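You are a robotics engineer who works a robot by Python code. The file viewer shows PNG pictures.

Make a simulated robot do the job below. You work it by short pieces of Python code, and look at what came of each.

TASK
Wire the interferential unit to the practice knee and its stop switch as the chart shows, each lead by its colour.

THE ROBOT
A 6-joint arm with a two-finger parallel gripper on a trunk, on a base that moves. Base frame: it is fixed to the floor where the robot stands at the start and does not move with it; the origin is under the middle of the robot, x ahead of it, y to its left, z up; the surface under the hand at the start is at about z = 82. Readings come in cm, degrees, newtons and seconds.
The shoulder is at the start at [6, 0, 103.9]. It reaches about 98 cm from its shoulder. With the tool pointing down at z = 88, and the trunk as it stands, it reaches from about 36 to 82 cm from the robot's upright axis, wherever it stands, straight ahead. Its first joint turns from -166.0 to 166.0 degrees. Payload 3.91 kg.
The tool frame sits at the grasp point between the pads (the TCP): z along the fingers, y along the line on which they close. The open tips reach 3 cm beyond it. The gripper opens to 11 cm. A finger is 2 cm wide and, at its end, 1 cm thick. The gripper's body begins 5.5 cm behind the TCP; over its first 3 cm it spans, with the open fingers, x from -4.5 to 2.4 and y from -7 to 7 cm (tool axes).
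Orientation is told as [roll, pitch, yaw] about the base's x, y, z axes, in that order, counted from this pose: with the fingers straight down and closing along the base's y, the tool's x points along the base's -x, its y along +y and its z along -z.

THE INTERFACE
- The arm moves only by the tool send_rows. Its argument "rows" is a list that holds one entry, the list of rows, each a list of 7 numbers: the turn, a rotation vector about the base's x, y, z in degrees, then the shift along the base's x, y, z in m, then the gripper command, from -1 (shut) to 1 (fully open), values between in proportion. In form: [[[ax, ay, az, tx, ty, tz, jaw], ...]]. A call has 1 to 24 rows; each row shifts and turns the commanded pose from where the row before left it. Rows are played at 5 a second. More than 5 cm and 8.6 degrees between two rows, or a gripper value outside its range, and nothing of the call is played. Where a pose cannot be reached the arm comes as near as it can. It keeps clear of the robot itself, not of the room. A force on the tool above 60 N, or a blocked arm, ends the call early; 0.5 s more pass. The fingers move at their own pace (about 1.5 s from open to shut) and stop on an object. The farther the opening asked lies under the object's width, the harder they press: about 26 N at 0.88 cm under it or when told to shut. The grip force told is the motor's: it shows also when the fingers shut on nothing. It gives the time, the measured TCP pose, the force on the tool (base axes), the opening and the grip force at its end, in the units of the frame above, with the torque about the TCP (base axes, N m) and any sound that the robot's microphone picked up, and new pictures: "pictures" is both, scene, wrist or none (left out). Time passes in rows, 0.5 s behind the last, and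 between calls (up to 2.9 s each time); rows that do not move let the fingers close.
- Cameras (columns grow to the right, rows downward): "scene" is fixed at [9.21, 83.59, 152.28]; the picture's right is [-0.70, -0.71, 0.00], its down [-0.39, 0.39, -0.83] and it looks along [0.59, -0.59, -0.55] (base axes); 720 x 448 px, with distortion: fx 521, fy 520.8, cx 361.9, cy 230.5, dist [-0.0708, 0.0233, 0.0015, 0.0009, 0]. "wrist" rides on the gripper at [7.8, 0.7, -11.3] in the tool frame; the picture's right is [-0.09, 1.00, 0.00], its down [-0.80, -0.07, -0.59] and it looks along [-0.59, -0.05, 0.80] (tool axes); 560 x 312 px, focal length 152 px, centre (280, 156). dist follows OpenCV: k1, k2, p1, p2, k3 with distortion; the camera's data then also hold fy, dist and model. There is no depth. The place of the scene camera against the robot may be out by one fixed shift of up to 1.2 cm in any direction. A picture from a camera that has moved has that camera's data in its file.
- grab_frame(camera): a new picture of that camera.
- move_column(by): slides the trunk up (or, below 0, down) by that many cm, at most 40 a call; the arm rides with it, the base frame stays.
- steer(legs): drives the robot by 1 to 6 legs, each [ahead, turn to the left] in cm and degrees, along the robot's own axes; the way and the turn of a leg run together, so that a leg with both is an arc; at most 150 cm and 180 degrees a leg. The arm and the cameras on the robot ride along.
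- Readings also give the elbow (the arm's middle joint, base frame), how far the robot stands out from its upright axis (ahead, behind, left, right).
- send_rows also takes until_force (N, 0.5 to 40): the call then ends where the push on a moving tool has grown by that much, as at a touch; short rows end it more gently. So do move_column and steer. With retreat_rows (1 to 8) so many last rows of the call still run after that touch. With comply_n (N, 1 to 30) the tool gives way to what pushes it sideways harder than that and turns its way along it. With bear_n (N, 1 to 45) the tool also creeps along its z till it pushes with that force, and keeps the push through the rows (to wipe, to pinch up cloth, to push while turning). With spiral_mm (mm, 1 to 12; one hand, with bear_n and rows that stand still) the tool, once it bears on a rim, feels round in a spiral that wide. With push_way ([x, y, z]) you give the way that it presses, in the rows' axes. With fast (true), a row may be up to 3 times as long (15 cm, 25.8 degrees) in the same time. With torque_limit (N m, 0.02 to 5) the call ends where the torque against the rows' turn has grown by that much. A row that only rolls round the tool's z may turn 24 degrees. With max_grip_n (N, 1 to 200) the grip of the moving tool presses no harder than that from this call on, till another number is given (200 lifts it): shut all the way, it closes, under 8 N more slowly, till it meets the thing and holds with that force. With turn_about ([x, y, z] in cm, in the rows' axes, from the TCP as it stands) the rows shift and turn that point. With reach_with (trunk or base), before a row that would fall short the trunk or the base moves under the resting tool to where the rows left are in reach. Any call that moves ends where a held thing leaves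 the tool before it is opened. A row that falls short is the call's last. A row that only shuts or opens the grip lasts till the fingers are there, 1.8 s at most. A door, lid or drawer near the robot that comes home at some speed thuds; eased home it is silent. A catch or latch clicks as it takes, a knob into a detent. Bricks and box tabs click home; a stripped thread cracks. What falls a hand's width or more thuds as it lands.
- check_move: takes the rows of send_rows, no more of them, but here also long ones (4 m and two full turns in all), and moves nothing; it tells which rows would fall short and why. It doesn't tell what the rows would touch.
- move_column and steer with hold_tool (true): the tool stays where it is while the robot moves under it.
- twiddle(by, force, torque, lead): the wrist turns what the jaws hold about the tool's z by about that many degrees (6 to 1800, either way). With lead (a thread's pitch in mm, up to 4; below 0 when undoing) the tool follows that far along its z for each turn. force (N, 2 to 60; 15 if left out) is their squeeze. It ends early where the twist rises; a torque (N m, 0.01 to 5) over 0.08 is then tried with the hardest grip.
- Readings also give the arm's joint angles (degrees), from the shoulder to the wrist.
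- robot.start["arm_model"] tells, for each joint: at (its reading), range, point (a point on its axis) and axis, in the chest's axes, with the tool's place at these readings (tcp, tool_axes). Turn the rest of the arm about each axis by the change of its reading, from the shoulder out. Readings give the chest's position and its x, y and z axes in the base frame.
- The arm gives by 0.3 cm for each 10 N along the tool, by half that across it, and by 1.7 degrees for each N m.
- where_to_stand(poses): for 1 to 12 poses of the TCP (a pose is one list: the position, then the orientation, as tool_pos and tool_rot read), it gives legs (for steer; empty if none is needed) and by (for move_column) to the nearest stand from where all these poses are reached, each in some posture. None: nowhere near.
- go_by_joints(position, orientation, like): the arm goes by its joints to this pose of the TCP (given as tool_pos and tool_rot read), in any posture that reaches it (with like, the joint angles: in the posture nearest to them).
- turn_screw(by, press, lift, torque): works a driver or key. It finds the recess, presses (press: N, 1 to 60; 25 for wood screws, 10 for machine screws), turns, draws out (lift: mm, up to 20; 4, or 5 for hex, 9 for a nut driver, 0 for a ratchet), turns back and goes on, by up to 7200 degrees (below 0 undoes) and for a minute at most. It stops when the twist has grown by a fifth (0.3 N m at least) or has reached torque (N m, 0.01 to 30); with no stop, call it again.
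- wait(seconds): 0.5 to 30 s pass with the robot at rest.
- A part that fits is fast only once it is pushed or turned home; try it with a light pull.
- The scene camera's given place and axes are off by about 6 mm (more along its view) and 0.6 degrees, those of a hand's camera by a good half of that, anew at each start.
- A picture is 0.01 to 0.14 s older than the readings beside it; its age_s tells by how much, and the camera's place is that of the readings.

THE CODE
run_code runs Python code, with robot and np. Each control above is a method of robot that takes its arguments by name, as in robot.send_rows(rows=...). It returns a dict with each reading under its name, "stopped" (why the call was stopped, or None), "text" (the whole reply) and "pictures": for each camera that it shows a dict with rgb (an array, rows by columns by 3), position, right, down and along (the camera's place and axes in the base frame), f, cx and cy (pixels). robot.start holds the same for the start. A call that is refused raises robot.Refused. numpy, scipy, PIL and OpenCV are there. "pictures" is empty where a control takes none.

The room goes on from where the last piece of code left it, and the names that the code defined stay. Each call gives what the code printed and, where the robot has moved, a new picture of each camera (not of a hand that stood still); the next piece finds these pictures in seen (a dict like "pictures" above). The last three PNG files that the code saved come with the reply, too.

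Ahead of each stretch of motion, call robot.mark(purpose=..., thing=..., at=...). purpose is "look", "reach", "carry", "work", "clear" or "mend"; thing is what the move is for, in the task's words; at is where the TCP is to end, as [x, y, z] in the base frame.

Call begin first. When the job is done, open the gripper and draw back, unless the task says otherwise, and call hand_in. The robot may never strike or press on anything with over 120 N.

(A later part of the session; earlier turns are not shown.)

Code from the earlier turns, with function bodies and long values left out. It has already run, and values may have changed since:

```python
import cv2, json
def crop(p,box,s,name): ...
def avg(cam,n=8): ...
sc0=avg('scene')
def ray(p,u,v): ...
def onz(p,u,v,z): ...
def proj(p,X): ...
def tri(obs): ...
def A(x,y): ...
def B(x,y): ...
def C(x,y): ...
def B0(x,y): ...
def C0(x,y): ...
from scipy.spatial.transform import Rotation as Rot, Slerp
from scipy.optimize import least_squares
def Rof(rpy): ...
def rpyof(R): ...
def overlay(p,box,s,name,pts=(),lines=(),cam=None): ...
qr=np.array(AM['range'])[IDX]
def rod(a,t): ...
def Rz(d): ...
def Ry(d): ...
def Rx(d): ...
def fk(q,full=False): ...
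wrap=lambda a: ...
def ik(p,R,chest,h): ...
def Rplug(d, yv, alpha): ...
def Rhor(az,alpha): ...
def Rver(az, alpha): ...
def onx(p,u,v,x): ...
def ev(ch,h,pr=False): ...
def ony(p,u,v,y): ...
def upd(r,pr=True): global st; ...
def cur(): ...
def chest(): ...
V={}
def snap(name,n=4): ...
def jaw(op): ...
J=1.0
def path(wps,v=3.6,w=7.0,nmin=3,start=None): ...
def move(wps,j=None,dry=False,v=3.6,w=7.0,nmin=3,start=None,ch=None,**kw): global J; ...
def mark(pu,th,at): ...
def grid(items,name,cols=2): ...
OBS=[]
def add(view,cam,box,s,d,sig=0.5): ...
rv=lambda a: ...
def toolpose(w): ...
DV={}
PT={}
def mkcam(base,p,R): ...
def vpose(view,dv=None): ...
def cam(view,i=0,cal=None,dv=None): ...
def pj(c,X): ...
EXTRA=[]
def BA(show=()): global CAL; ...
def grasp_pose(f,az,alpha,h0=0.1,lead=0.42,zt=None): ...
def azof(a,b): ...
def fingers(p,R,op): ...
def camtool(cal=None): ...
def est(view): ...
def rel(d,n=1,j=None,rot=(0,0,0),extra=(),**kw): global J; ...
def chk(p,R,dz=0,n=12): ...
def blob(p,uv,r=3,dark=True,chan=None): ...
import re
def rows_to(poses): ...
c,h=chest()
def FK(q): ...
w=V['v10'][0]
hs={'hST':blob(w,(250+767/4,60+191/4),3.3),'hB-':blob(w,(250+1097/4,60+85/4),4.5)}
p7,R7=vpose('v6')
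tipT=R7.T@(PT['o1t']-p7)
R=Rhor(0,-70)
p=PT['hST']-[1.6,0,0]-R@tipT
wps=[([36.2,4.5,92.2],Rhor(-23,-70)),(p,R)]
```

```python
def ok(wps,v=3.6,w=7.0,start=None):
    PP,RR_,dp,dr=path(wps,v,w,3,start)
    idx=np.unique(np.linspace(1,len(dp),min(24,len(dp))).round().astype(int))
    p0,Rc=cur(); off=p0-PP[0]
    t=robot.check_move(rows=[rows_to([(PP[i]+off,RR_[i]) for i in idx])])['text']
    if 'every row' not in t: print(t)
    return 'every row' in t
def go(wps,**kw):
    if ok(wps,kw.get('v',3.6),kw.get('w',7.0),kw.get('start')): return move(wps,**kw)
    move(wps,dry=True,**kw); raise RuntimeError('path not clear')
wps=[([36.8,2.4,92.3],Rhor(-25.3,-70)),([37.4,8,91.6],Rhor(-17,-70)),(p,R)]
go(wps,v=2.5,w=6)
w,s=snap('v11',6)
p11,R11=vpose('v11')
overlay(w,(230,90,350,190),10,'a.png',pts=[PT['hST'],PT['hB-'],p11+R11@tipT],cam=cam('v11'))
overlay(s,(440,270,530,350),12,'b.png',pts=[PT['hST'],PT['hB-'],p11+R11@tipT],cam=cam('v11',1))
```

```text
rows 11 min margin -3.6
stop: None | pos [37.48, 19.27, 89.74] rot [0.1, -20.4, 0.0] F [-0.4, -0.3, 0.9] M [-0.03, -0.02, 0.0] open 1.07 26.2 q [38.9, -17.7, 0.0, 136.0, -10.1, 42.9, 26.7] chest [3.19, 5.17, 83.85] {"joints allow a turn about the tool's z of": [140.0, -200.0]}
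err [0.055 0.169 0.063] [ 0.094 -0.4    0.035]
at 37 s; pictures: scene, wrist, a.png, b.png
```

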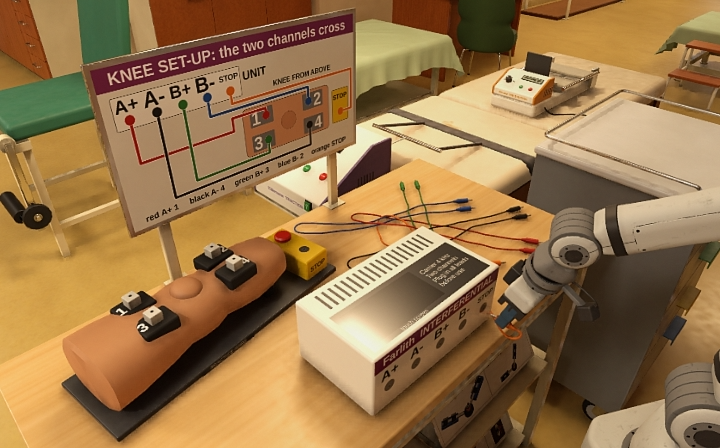

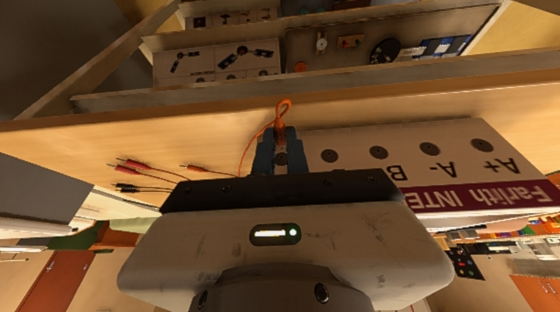

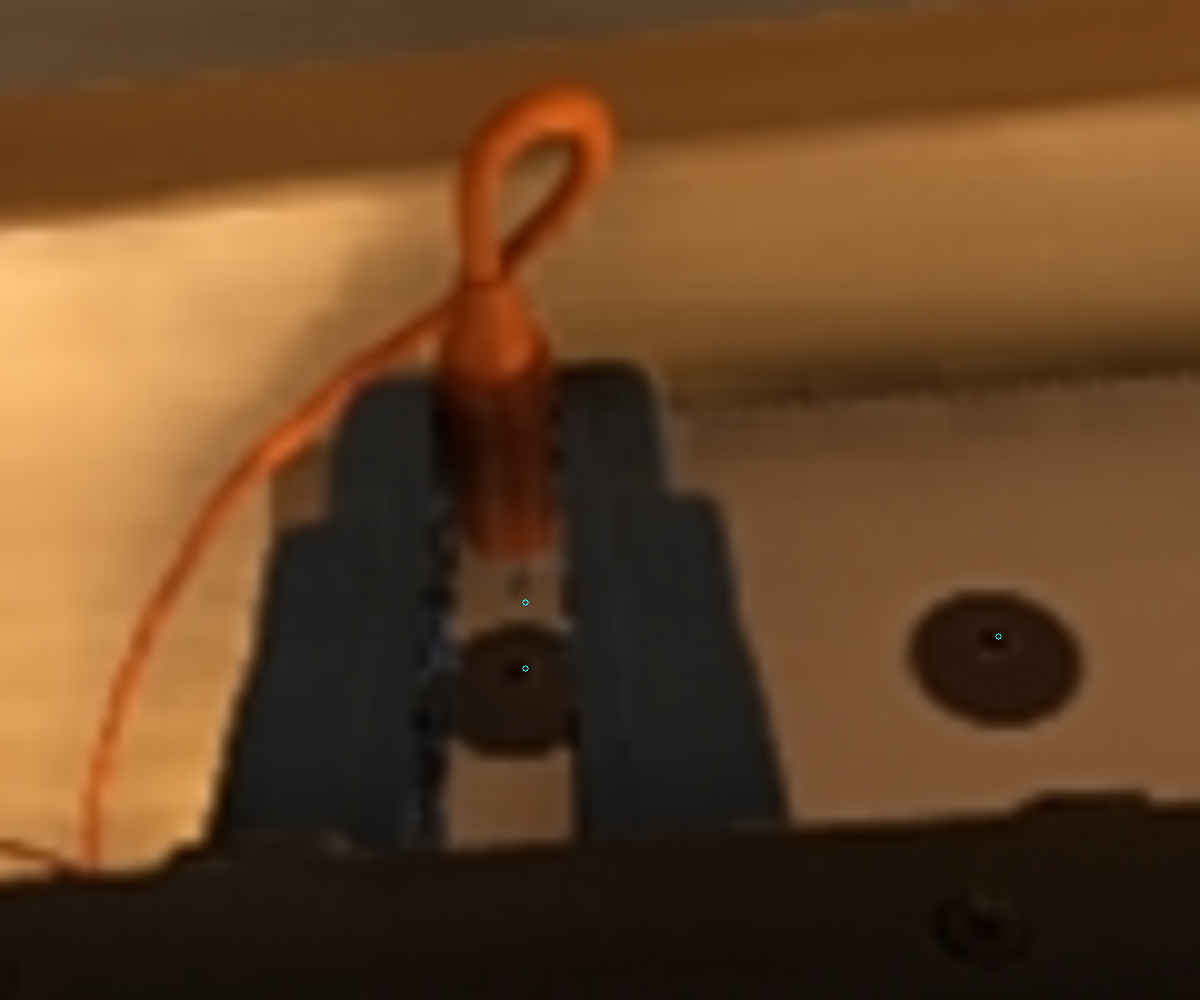

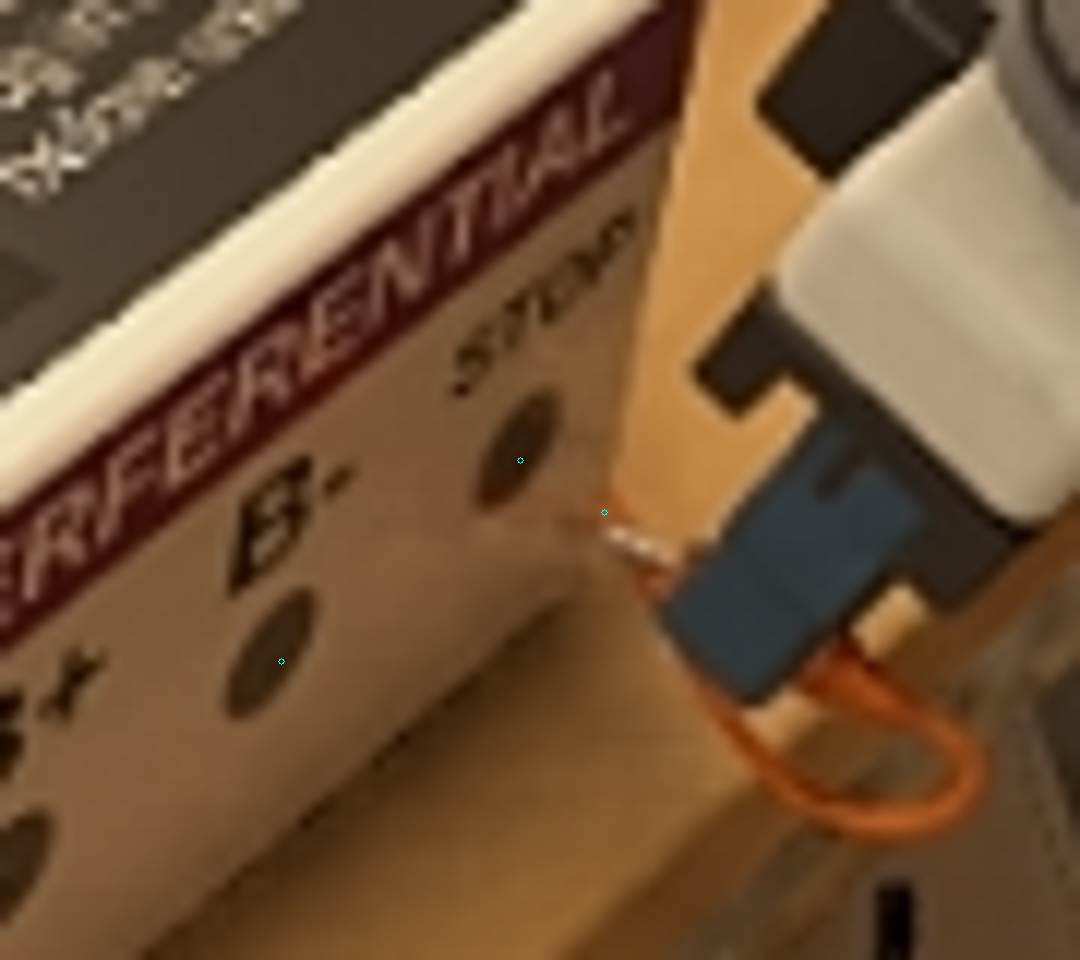

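```python
w,s=V['v11']
def disc(p,uv,r):
    g=p['rgb'].astype(float).mean(2); yy,xx=np.mgrid[0:g.shape[0],0:g.shape[1]]+.5; d=np.hypot(xx-uv[0],yy-uv[1])
    lo=np.median(g[d<3]); hi=np.median(g[(d>r)&(d<r+2)]); m=(g<(lo+hi)/2).astype(np.uint8)
    n,lab=cv2.connectedComponents(m); m=lab==lab[int(uv[1]),int(uv[0])]; lo=np.median(g[m])
    m=cv2.dilate(m.astype(np.uint8),np.ones((3,3)))>0; wt=np.clip((hi-g)/(hi-lo),0,1)*m
    return np.array([(wt*xx).sum(),(wt*yy).sum()])/wt.sum()
ds={k:disc(w,uv,13) for k,uv in {'B-':(329.5,156),'B+':(379,152.5),'A-':(430,149),'A+':(482,145.5)}.items()}
hs={'h'+k:blob(w,v+[-0.5-(v[0]-330)/100,-2],2.4) for k,v in ds.items()}; hs['hST']=blob(w,(281.5,157),2.4); print(ds,hs)
add('v11',0,(0,0),1,hs,0.3); add('v11',0,(0,0),1,{k:v+[-0.1,-0.15] for k,v in ds.items()},0.3)
sd_={k:disc(sc0,A(*xy)[1:],8) for k,xy in {'A+':(547,874),'A-':(680,765),'B+':(801,665),'B-':(912,572),'ST':(1014,486)}.items()}; print(sd_)
OBS[:]=[o for o in OBS if not(o[0]=='v0' and o[1]==1 and o[2] in sd_)]; add('v0',1,(0,0),1,sd_,0.25)
add('v11',0,(0,0),1,{'@t1':(282.0,149.3)},0.4); add('v11',1,(440,270),12,{'@t1':(602,526)},0.6)
add('v7',1,(480,220),16,{'@t1':(540,552)},0.5); add('v9',1,(420,250),8,{'@t1':(893,199)},0.6)
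add('v6',0,(240,90),12,{'o1t':(506,714),'o1r':(467,330)})
SN=['ST','B-','B+','A-','A+']
def sockcon(cal,pt):
    H=np.array([pt['h'+k] for k in SN]);D=np.array([pt[k] for k in SN])
    return np.r_[np.ravel(np.diff(H,2,axis=0)),np.ravel(np.diff(D,2,axis=0)),H[:,0]-D[:,0],H[0,2]-H[4,2],D[0,2]-D[4,2]]/0.02
EXTRA.append(sockcon); EXTRA.append(lambda cal,pt:[pt[k][1]/0.04 for k in pt if k[0]=='@'])
BA(['h'+k for k in SN]+['ST','A+','@t1','o1t','tc'])
p11,R11=vpose('v11'); print('hole - tip',PT['hST']-p11-R11@PT['@t1'], rpyof(R11)); p7,R7=vpose('v6'); print(R7.T@(PT['o1t']-p7))
crop(w,(260,125,510,185),6,'a.png')
```

```text
{'B-': array([329.523, 155.975]), 'B+': array([378.862, 152.577]), 'A-': array([429.816, 149.017]), 'A+': array([482.15 , 145.423])} {'hB-': array([329.251, 153.954]), 'hB+': array([378.258, 150.658]), 'hA-': array([428.678, 146.982]), 'hA+': array([480.822, 143.51 ]), 'hST': array([281.562, 157.207])}
{'A+': array([389.484, 384.96 ]), 'A-': array([415.956, 363.186]), 'B+': array([440.309, 343.063]), 'B-': array([462.576, 324.594]), 'ST': array([483.159, 307.47 ])}
Traceback (most recent call last):
  File "code26", line 22, in <module>
    BA(['h'+k for k in SN]+['ST','A+','@t1','o1t','tc'])
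    ~~^^^^^^^^^^^^^^^^^^^^^^^^^^^^^^^^^^^^^^^^^^^^^^^^^^
  File "code13", line 54, in BA
    res=least_squares(f,x0,loss='soft_l1',f_scale=2)
  File "code13", line 53, in f
    return np.concatenate([np.ravel(r),cal/np.repeat([.25,.3,1.5,.7],3),x[12:12+6*nv]/np.tile(np.repeat([.05,.08],3),nv)]+[np.ravel(e(cal,pt)) for e in EXTRA])
                                                                                                                                    ~^^^^^^^^
  File "code26", line 19, in sockcon
    H=np.array([pt['h'+k] for k in SN]);D=np.array([pt[k] for k in SN])
                ~~^^^^^^^
KeyError: 'hB+'
at 37 s; pictures: none, as the robot has not moved
```

```python
for k in ('B+','A-','A+'):
    OBS[:]=[o for o in OBS if o[2]!='h'+k]
    for i in range(2): add('v11',0,(0,0),1,{'h'+k:hs['h'+k]},0.42)
    PT['h'+k]=PT['hST']+[0,6.2*SN.index(k),0]
BA(['h'+k for k in SN]+['ST','A+','@t1','o1t','tc'])
p11,R11=vpose('v11'); print('hole - tip',PT['hST']-p11-R11@PT['@t1'], rpyof(R11)); p7,R7=vpose('v6'); print(R7.T@(PT['o1t']-p7))
crop(w,(260,125,510,185),6,'a.png')
```

```text
cal [ 0.165 -0.083 -0.18  -0.158  0.03  -0.052 -0.247  0.045 -1.135 -0.832
  0.232 -0.164] 
sd [0.065 0.042 0.105 0.136 0.114 0.107 0.33  0.279 0.421 0.21  0.162 0.161] rms 0.4064004105102244
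hST [42.833 19.04  86.831] [0.076 0.052 0.096]
hB- [42.851 25.246 86.834] [0.082 0.064 0.095]
hB+ [42.869 31.447 86.834] [0.092 0.081 0.096]
hA- [42.886 37.647 86.832] [0.103 0.102 0.096]
hA+ [42.903 43.847 86.831] [0.116 0.126 0.097]
ST [42.835 19.037 87.101] [0.075 0.054 0.096]
A+ [42.902 43.799 87.102] [0.115 0.12  0.097]
@t1 [-2.47  -0.015  3.984] [0.064 0.033 0.113]
o1t [50.295 -4.711 82.536] [0.063 0.045 0.105]
tc [ 39.055 -27.412  81.844] [0.089 0.106 0.141]
hole - tip [ 1.718 -0.198  0.037] [  0.133 -20.433   0.049]
[-2.486 -0.001  3.962]
at 37 s; pictures: a.png
```

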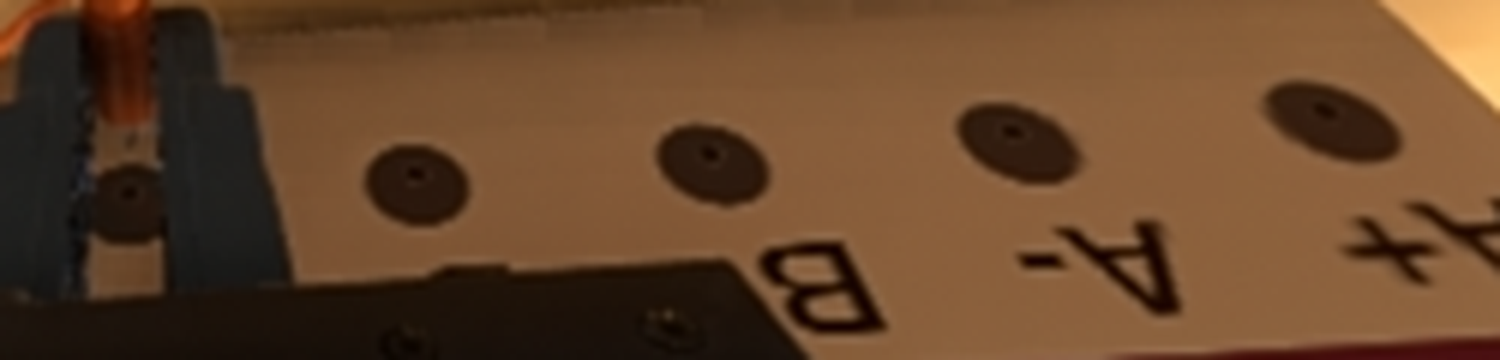

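```python
mark('work','orange plug into the STOP socket of the unit',p11+[3.0,-0.2,0])
rel([1.4,-0.2,0.06],4,rot=(0,0.4,0))
w,s=snap('v12',6); p,R=vpose('v12'); print(PT['hST']-p-R@PT['@t1'])
def sockobs(view,names):
    w=V[view][0]; c=cam(view); hs={'h'+k:blob(w,pj(c,PT['h'+k]),2.6) for k in names}
    for k,v in hs.items(): print(k,v,v-pj(c,PT[k]))
    return hs
def refit(view,obs,sig=0.25):
    f=lambda d:np.r_[np.ravel([(pj(cam(view,0,None,d),PT[k])-v)/sig for k,v in obs.items()]),d/np.repeat([.06,.08],3)]
    DV[view]=least_squares(f,np.zeros(6)).x; print('dv',DV[view])
hs=sockobs('v12',SN[1:]); refit('v12',hs); p,R=vpose('v12'); print(PT['hST']-p-R@PT['@t1'])
overlay(w,(255,120,345,180),14,'a.png',pts=[PT['hST'],PT['hB-'],p+R@PT['@t1']],cam=cam('v12'))
overlay(s,(460,290,520,340),16,'b.png',pts=[PT['hST'],PT['hB-'],p+R@PT['@t1']],cam=cam('v12',1))
```

```text
stop: None | pos [38.92, 19.01, 89.66] rot [0.0, -19.7, 0.1] F [-0.2, 0.2, 0.3] M [0.02, -0.01, -0.01] open 1.07 26.1 q [40.5, -15.4, 0.0, 134.0, -9.1, 43.1, 24.5] chest [3.21, 5.18, 83.85] {"joints allow a turn about the tool's z of": [140.0, -190.0]}
[0.31  0.027 0.129]
hB- [332.816 147.517] [-0.688 -0.651]
hB+ [385.174 143.949] [-0.779 -0.579]
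hA- [439.044 140.044] [-1.109 -0.701]
hA+ [494.893 136.239] [-1.327 -0.6  ]
dv [ 0.003  0.053  0.085  0.043 -0.011  0.018]
[ 0.306 -0.03   0.043]
at 39 s; pictures: scene, wrist, a.png, b.png
```

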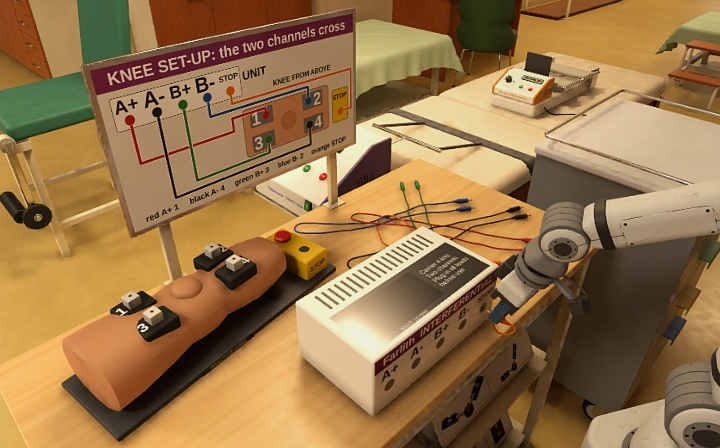

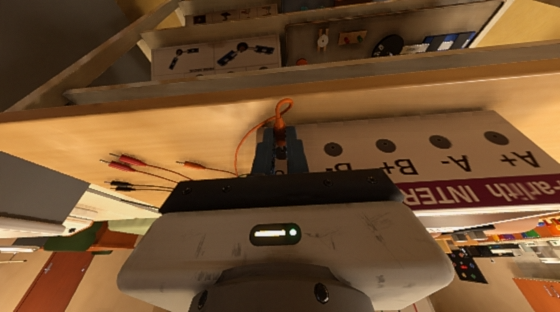

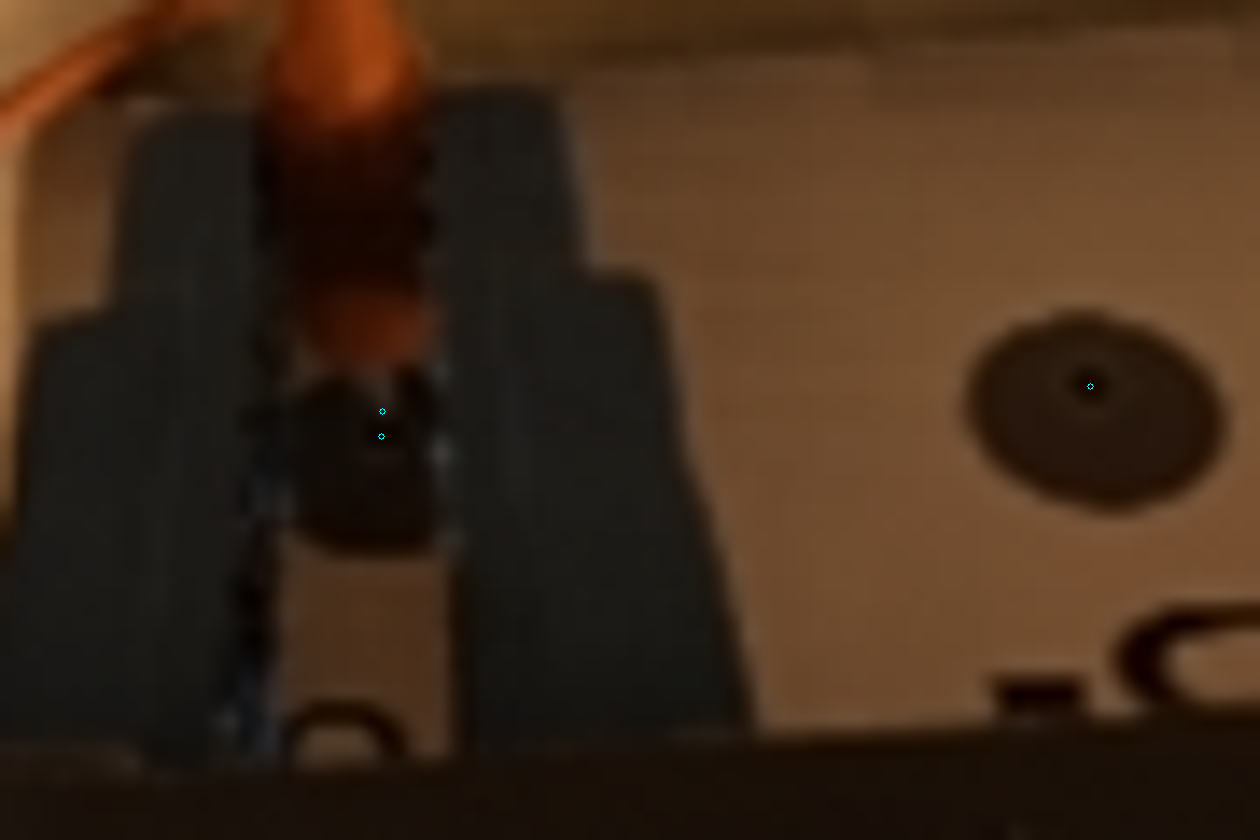

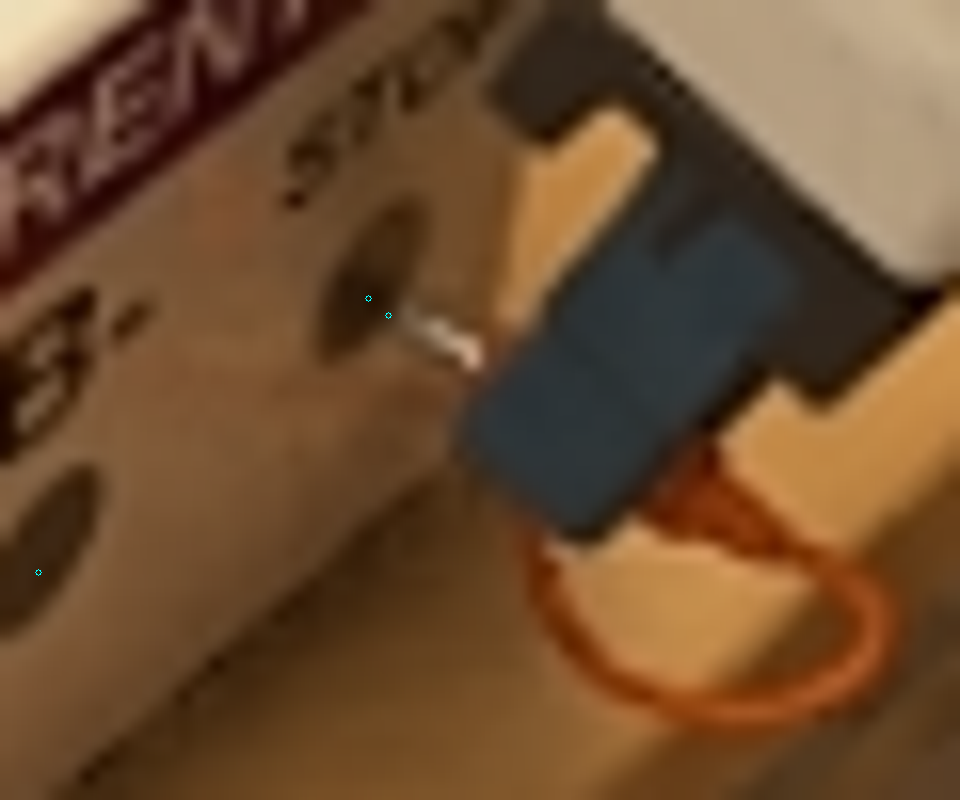

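```python
r=rel([1.7,0,0.03],14,until_force=6)
w,s=snap('v13',6)
hs=sockobs('v13',SN[1:]); refit('v13',hs); p,R=vpose('v13'); print(PT['hST']-p-R@PT['@t1'])
grid([(V['v12'][0],(250,100,310,170),10),(w,(250,100,310,170),10)],'a.png')
crop(s,(460,290,520,340),16,'b.png')
```

```text
stop: stopped in row 6: the force on the tool changed by as much as was asked; the commanded pose now lies on the row's line, as far along as the tool got | pos [39.23, 19.1, 89.71] rot [0.0, -19.7, 0.1] F [-1.1, 0.9, 0.8] M [0.02, -0.02, -0.01] open 1.07 25.7 q [40.8, -14.9, 0.0, 133.6, -8.9, 42.9, 24.1] chest [3.21, 5.18, 83.85] {"joints allow a turn about the tool's z of": [140.0, -190.0], 'stopped in row 6': "the force on the tool changed by as much as was asked; the commanded pose now lies on the row's line, as far along as the tool got"}
hB- [333.748 145.867] [ 0.025 -0.274]
hB+ [386.953 141.953] [-0.086 -0.43 ]
hA- [441.956 137.964] [-0.202 -0.515]
hA+ [498.685 133.9  ] [-0.518 -0.542]
dv [ 0.002 -0.012  0.047  0.054 -0.005  0.   ]
[-0.071 -0.011  0.059]
at 40 s; pictures: scene, wrist, a.png, b.png
```

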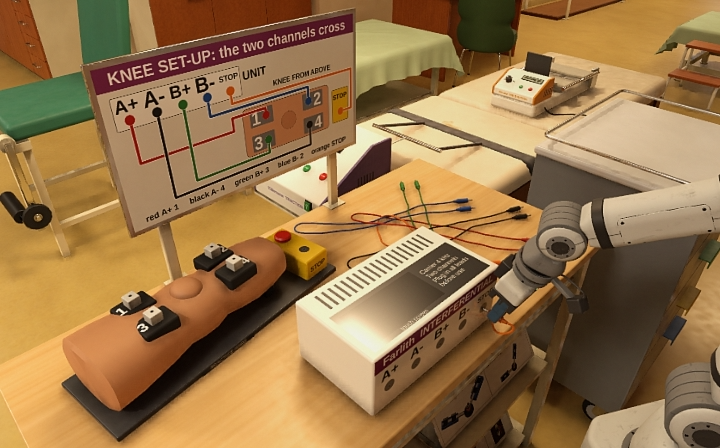

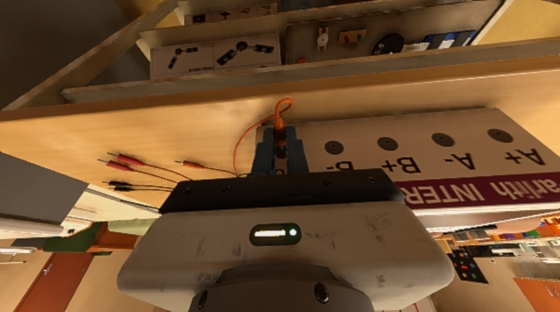

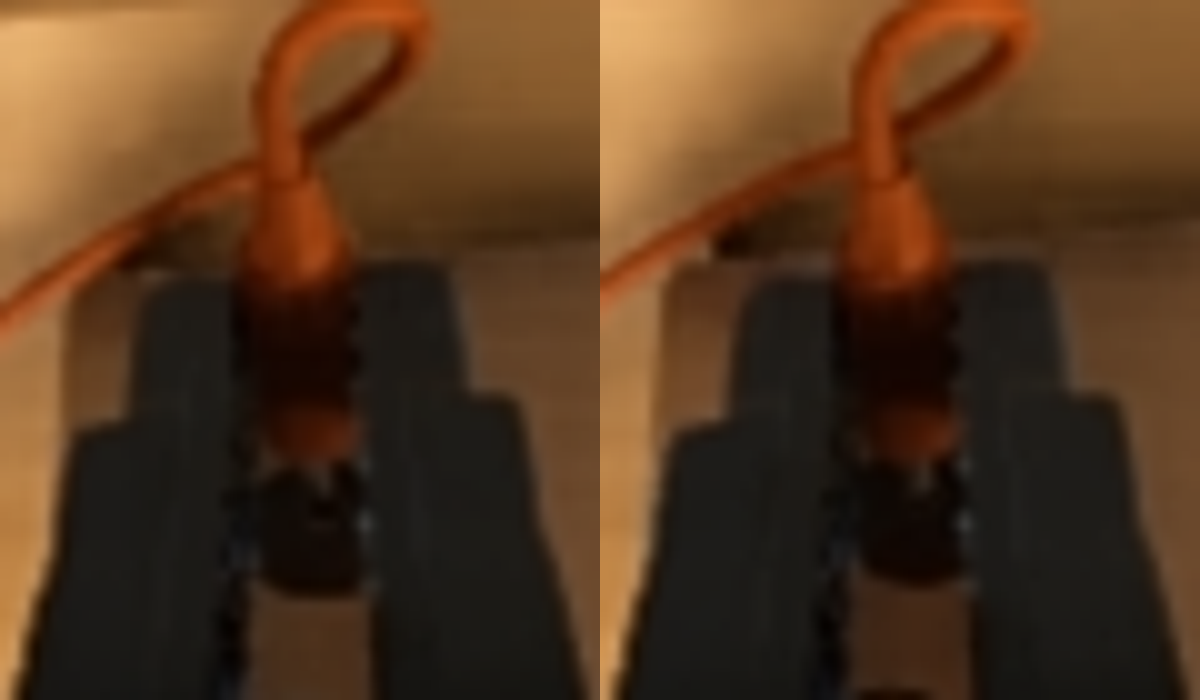

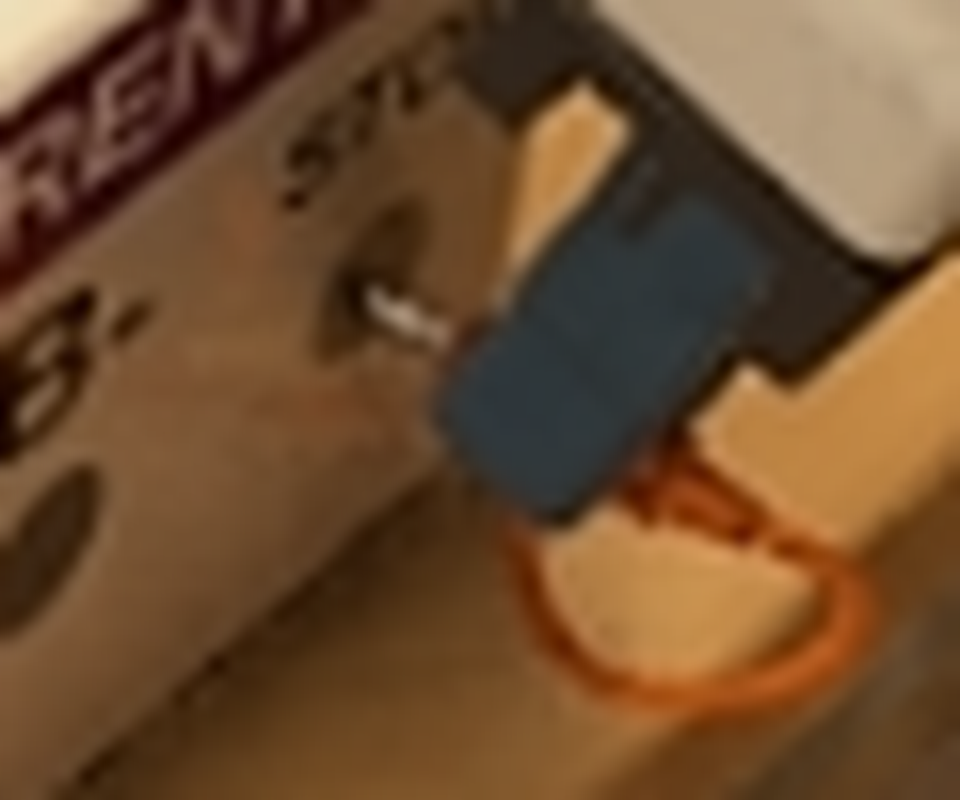

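```python
r=rel([0,0,0],6,bear_n=12,spiral_mm=3,push_way=[1,0,0])
w,s=snap('v14',6)
hs=sockobs('v14',SN[1:]); refit('v14',hs); p,R=vpose('v14'); print(PT['hST']-p-R@PT['@t1'])
grid([(V['v12'][0],(250,100,310,170),10),(w,(250,100,310,170),10)],'a.png')
crop(s,(460,290,520,340),16,'b.png')
```

```text
stop: stopped in row 6: it sank and bears again, or is held from two sides; the commanded pose is now the measured one | pos [40.94, 19.13, 90.04] rot [0.1, -13.6, 0.2] F [-4.2, 0.3, 0.2] M [0.02, 0.05, -0.02] open 1.07 26.3 q [42.9, -10.1, 0.0, 128.0, -4.9, 49.1, 19.0] chest [3.19, 5.18, 83.85] {'mean force': [-7.03, 0.5, 1.28], "joints allow a turn about the tool's z of": [150.0, -190.0], 'the tool went since the first touch': [1.55, 0.02, 0.24], 'heard': 'snap', 'stopped in row 6': 'it sank and bears again, or is held from two sides; the commanded pose is now the measured one'}
hB- [335.828 138.478] [0.233 0.162]
hB+ [392.257 134.359] [0.22 0.11]
hA- [450.407 130.106] [0.033 0.083]
hA+ [510.717 125.65 ] [-0.023 -0.006]
dv [-0.017 -0.025 -0.003  0.021  0.002 -0.   ]
[-1.37  -0.037  0.144]
at 45 s; pictures: scene, wrist, a.png, b.png
```

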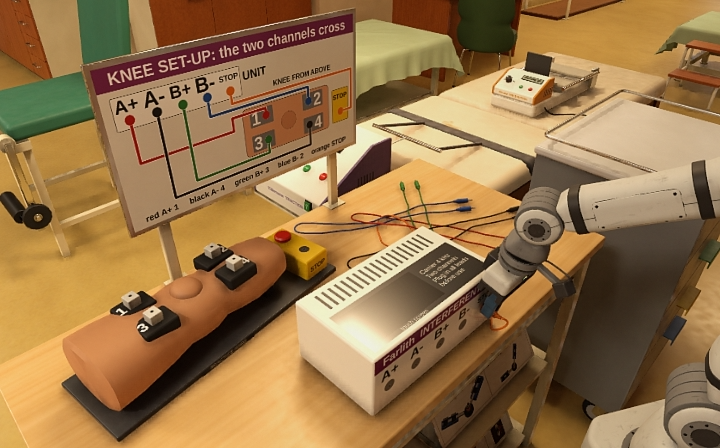

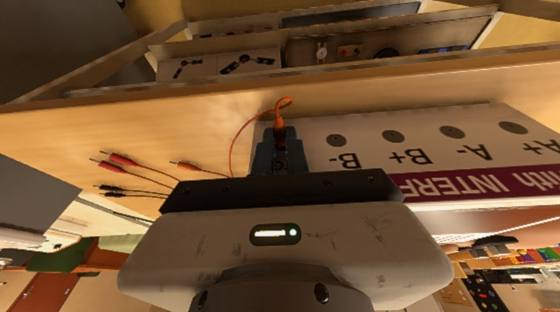

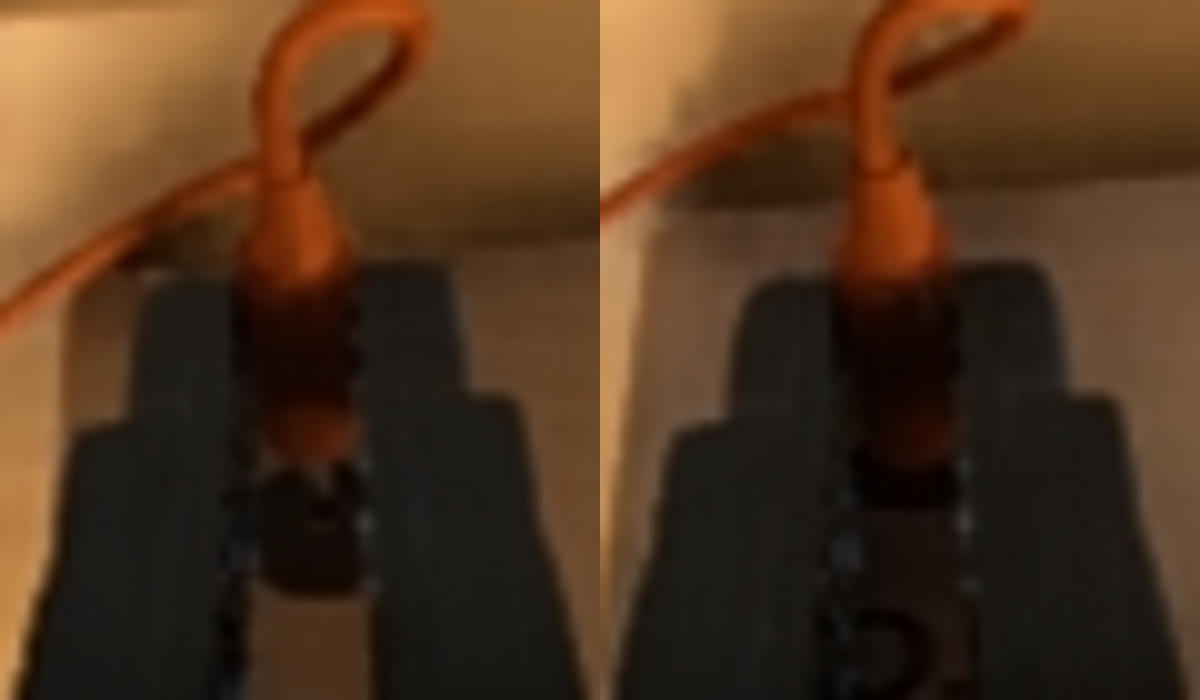

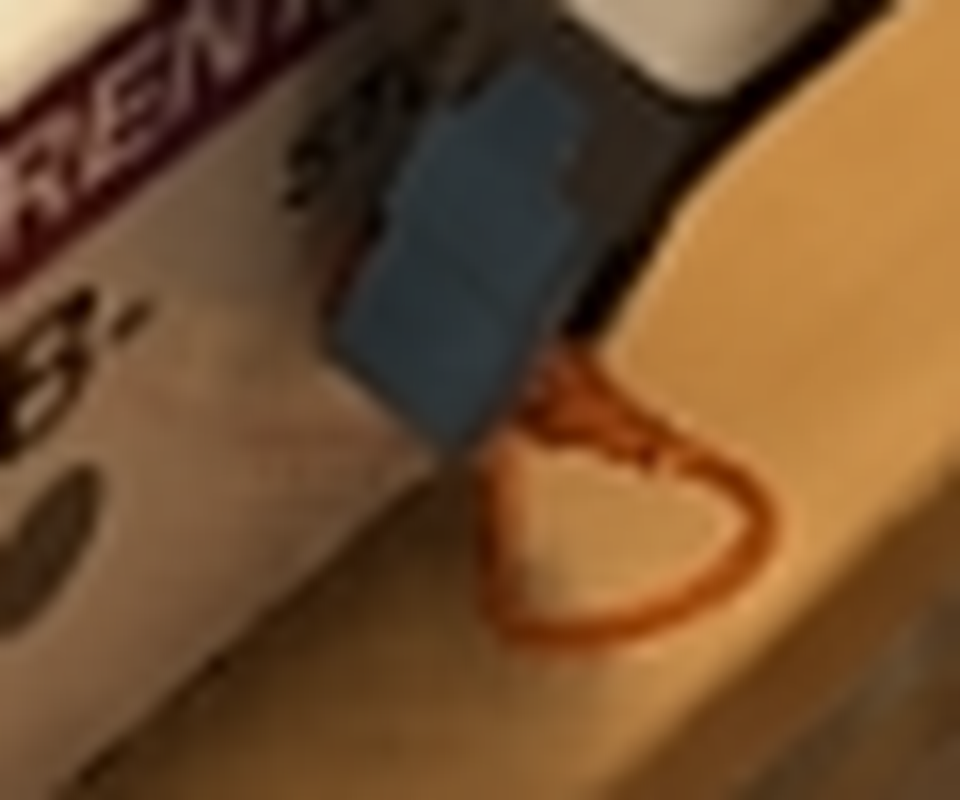

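```python
Z=[0,0,0]
r=rel([-0.16,0,0],2,extra=[Z]*4)
w,s=snap('v15',4)
hs=sockobs('v15',SN[1:]); refit('v15',hs); p,R=vpose('v15'); print(PT['hST']-p-R@PT['@t1'])
crop(s,(280,170,560,290),5,'b.png')
```

```text
stop: None | pos [40.92, 19.13, 90.03] rot [0.2, -13.9, 0.2] F [0.3, 0.3, -0.8] M [0.02, -0.02, 0.0] open 1.07 26.0 q [42.9, -10.3, 0.0, 128.1, -5.0, 48.8, 19.2] chest [3.21, 5.18, 83.85] {'mean force': [-0.2, 0.17, -0.26], "joints allow a turn about the tool's z of": [150.0, -190.0]}
hB- [335.863 138.557] [0.572 0.547]
hB+ [392.294 134.486] [0.688 0.463]
hA- [450.525 130.169] [0.727 0.286]
hA+ [510.877 125.888] [0.882 0.285]
dv [-0.017 -0.047 -0.053  0.001  0.005 -0.021]
[-1.376 -0.035  0.129]
at 47 s; pictures: scene, wrist, b.png
```

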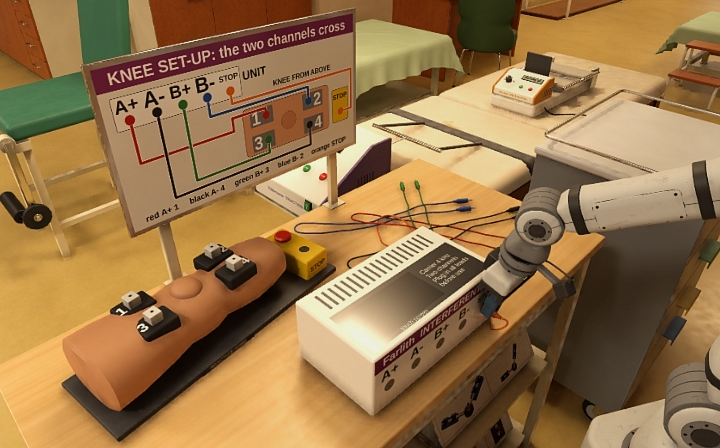

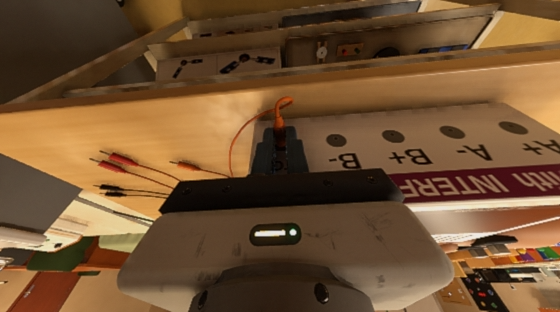

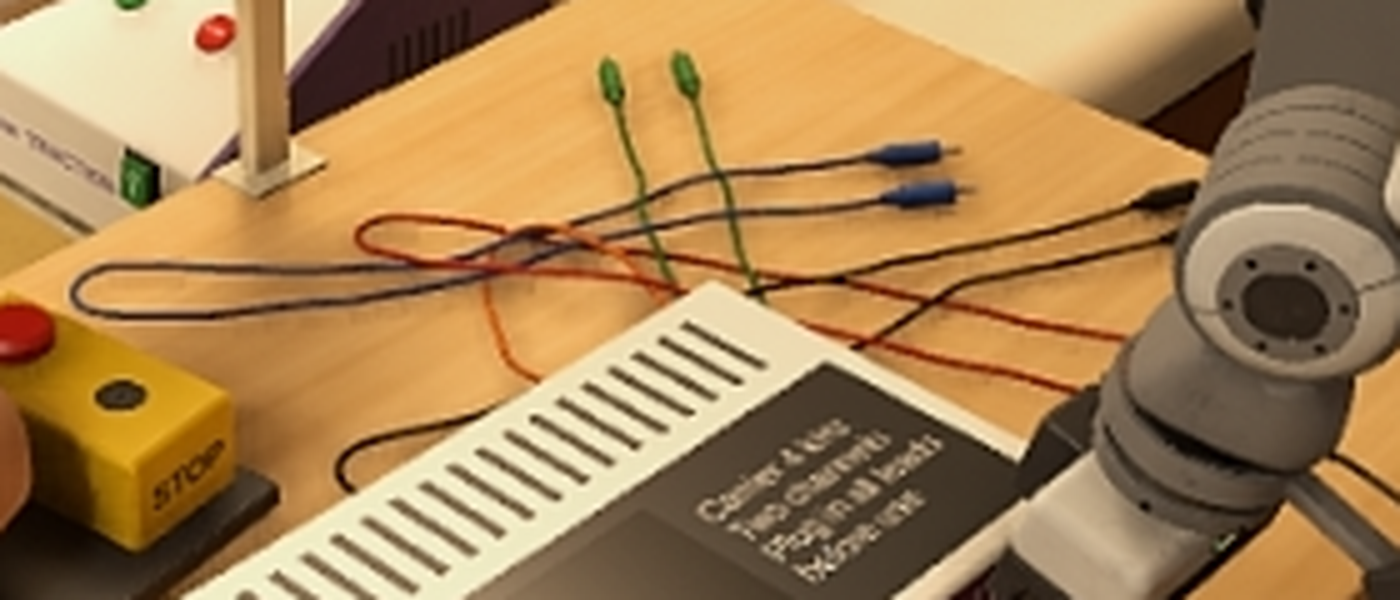

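```python
r=rel([-0.12,0,0],1,extra=[Z]*3)
w,s=snap('v16',4)
hs=sockobs('v16',SN[1:]); refit('v16',hs); p,R=vpose('v16'); print(PT['hST']-p-R@PT['@t1'])
crop(w,(80,120,260,210),8,'a.png')
```

```text
stop: None | pos [40.91, 19.13, 90.02] rot [0.1, -14.0, 0.1] F [3.8, -1.1, -0.4] M [0.01, -0.13, 0.01] open 1.07 25.5 q [42.8, -10.4, 0.0, 128.3, -5.2, 48.6, 19.4] chest [3.23, 5.18, 83.85] {'mean force': [3.83, -0.22, 0.33], "joints allow a turn about the tool's z of": [150.0, -190.0]}
hB- [335.846 138.658] [0.408 0.076]
hB+ [392.173 134.426] [ 0.108 -0.096]
hA- [450.572 130.2  ] [-0.099 -0.098]
hA+ [511.167 125.98 ] [-0.232  0.053]
dv [-0.021 -0.038  0.021  0.023  0.001  0.016]
[-1.37  -0.056  0.15 ]
at 48 s; pictures: scene, wrist, a.png
```

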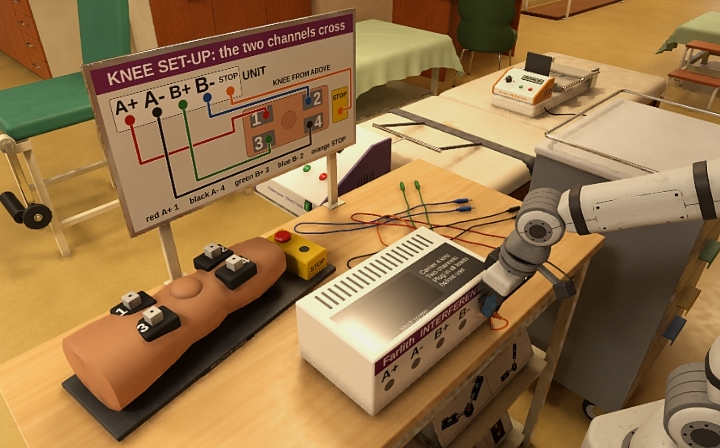

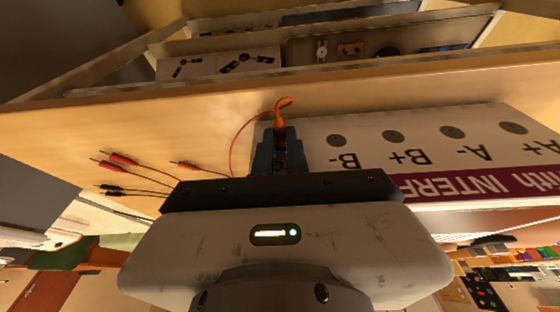

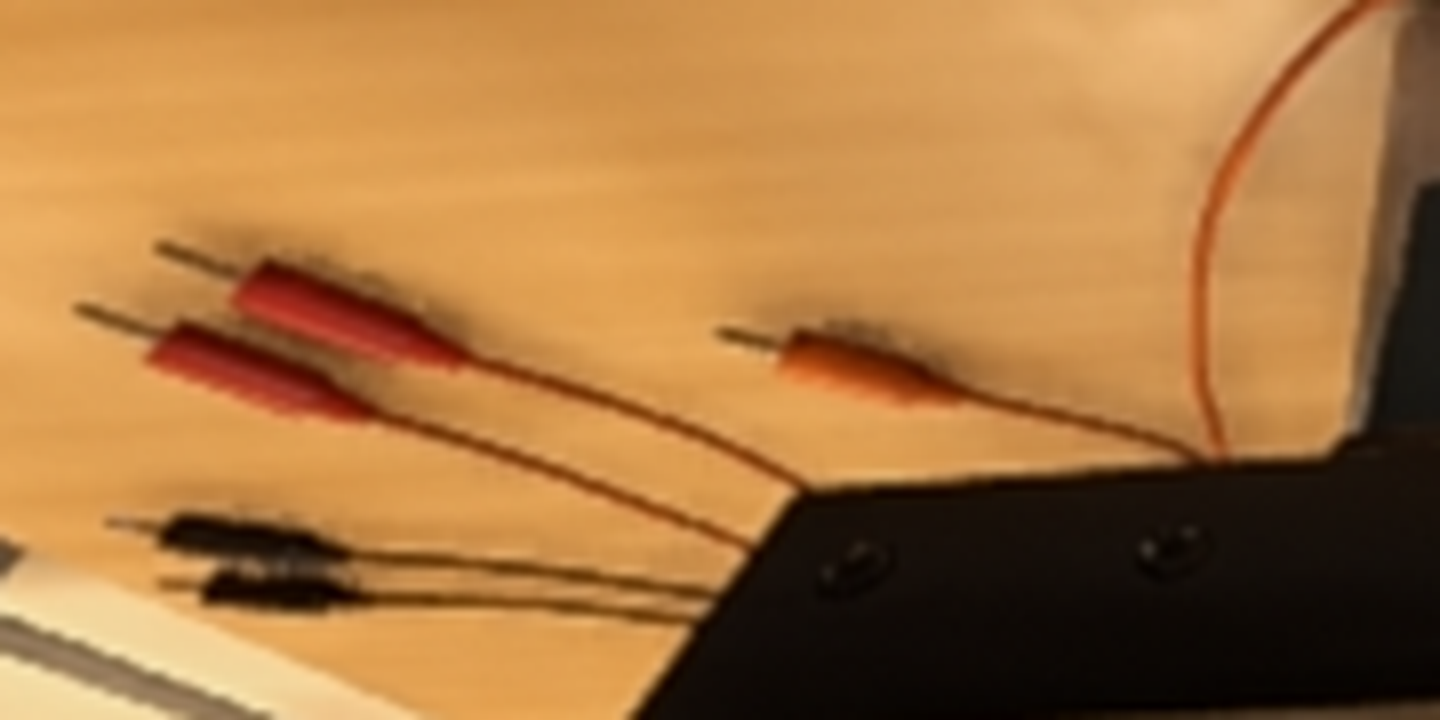

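```python
p,R=cur()
mark('clear','orange plug in the STOP socket',p+[-2,0,4])
r=rel([0.1,0,0],2,j=jaw(2.6),extra=[Z])
p,R=cur()
mark('reach','orange lead, plug for the stop switch',[54,0,85])
go([(p+[-1.5,0,3],R),([42,11,99],Rof([0,-10,3])),([59,1,103],Rof([0,-8,12]))],v=3)
w,s=snap('v17',8)
crop(w,(130,20,430,190),5,'a.png'); crop(s,(440,270,530,350),10,'b.png')
```

```text
stop: None | pos [40.73, 19.05, 90.01] rot [0.1, -13.6, 0.0] F [-0.6, 0.5, 0.1] M [-0.01, 0.01, 0.01] open 2.57 0.1 q [42.8, -10.3, 0.0, 128.2, -5.0, 49.1, 19.2] chest [3.21, 5.18, 83.85] {"joints allow a turn about the tool's z of": [150.0, -190.0]}
rows 14 min margin 7.9
stop: None | pos [59.02, 1.12, 103.0] rot [0.0, -7.9, 12.0] F [0.1, 0.2, -0.5] M [0.01, 0.02, 0.01] open 2.57 0.0 q [70.3, 14.9, 0.0, 78.1, 3.1, 79.7, -23.2] chest [3.22, 5.18, 83.85] {"joints allow a turn about the tool's z of": [190.0, -140.0]}
err [0.02 0.12 0.  ] [-0.021  0.098  0.   ]
at 52 s; pictures: scene, wrist, a.png, b.png
```

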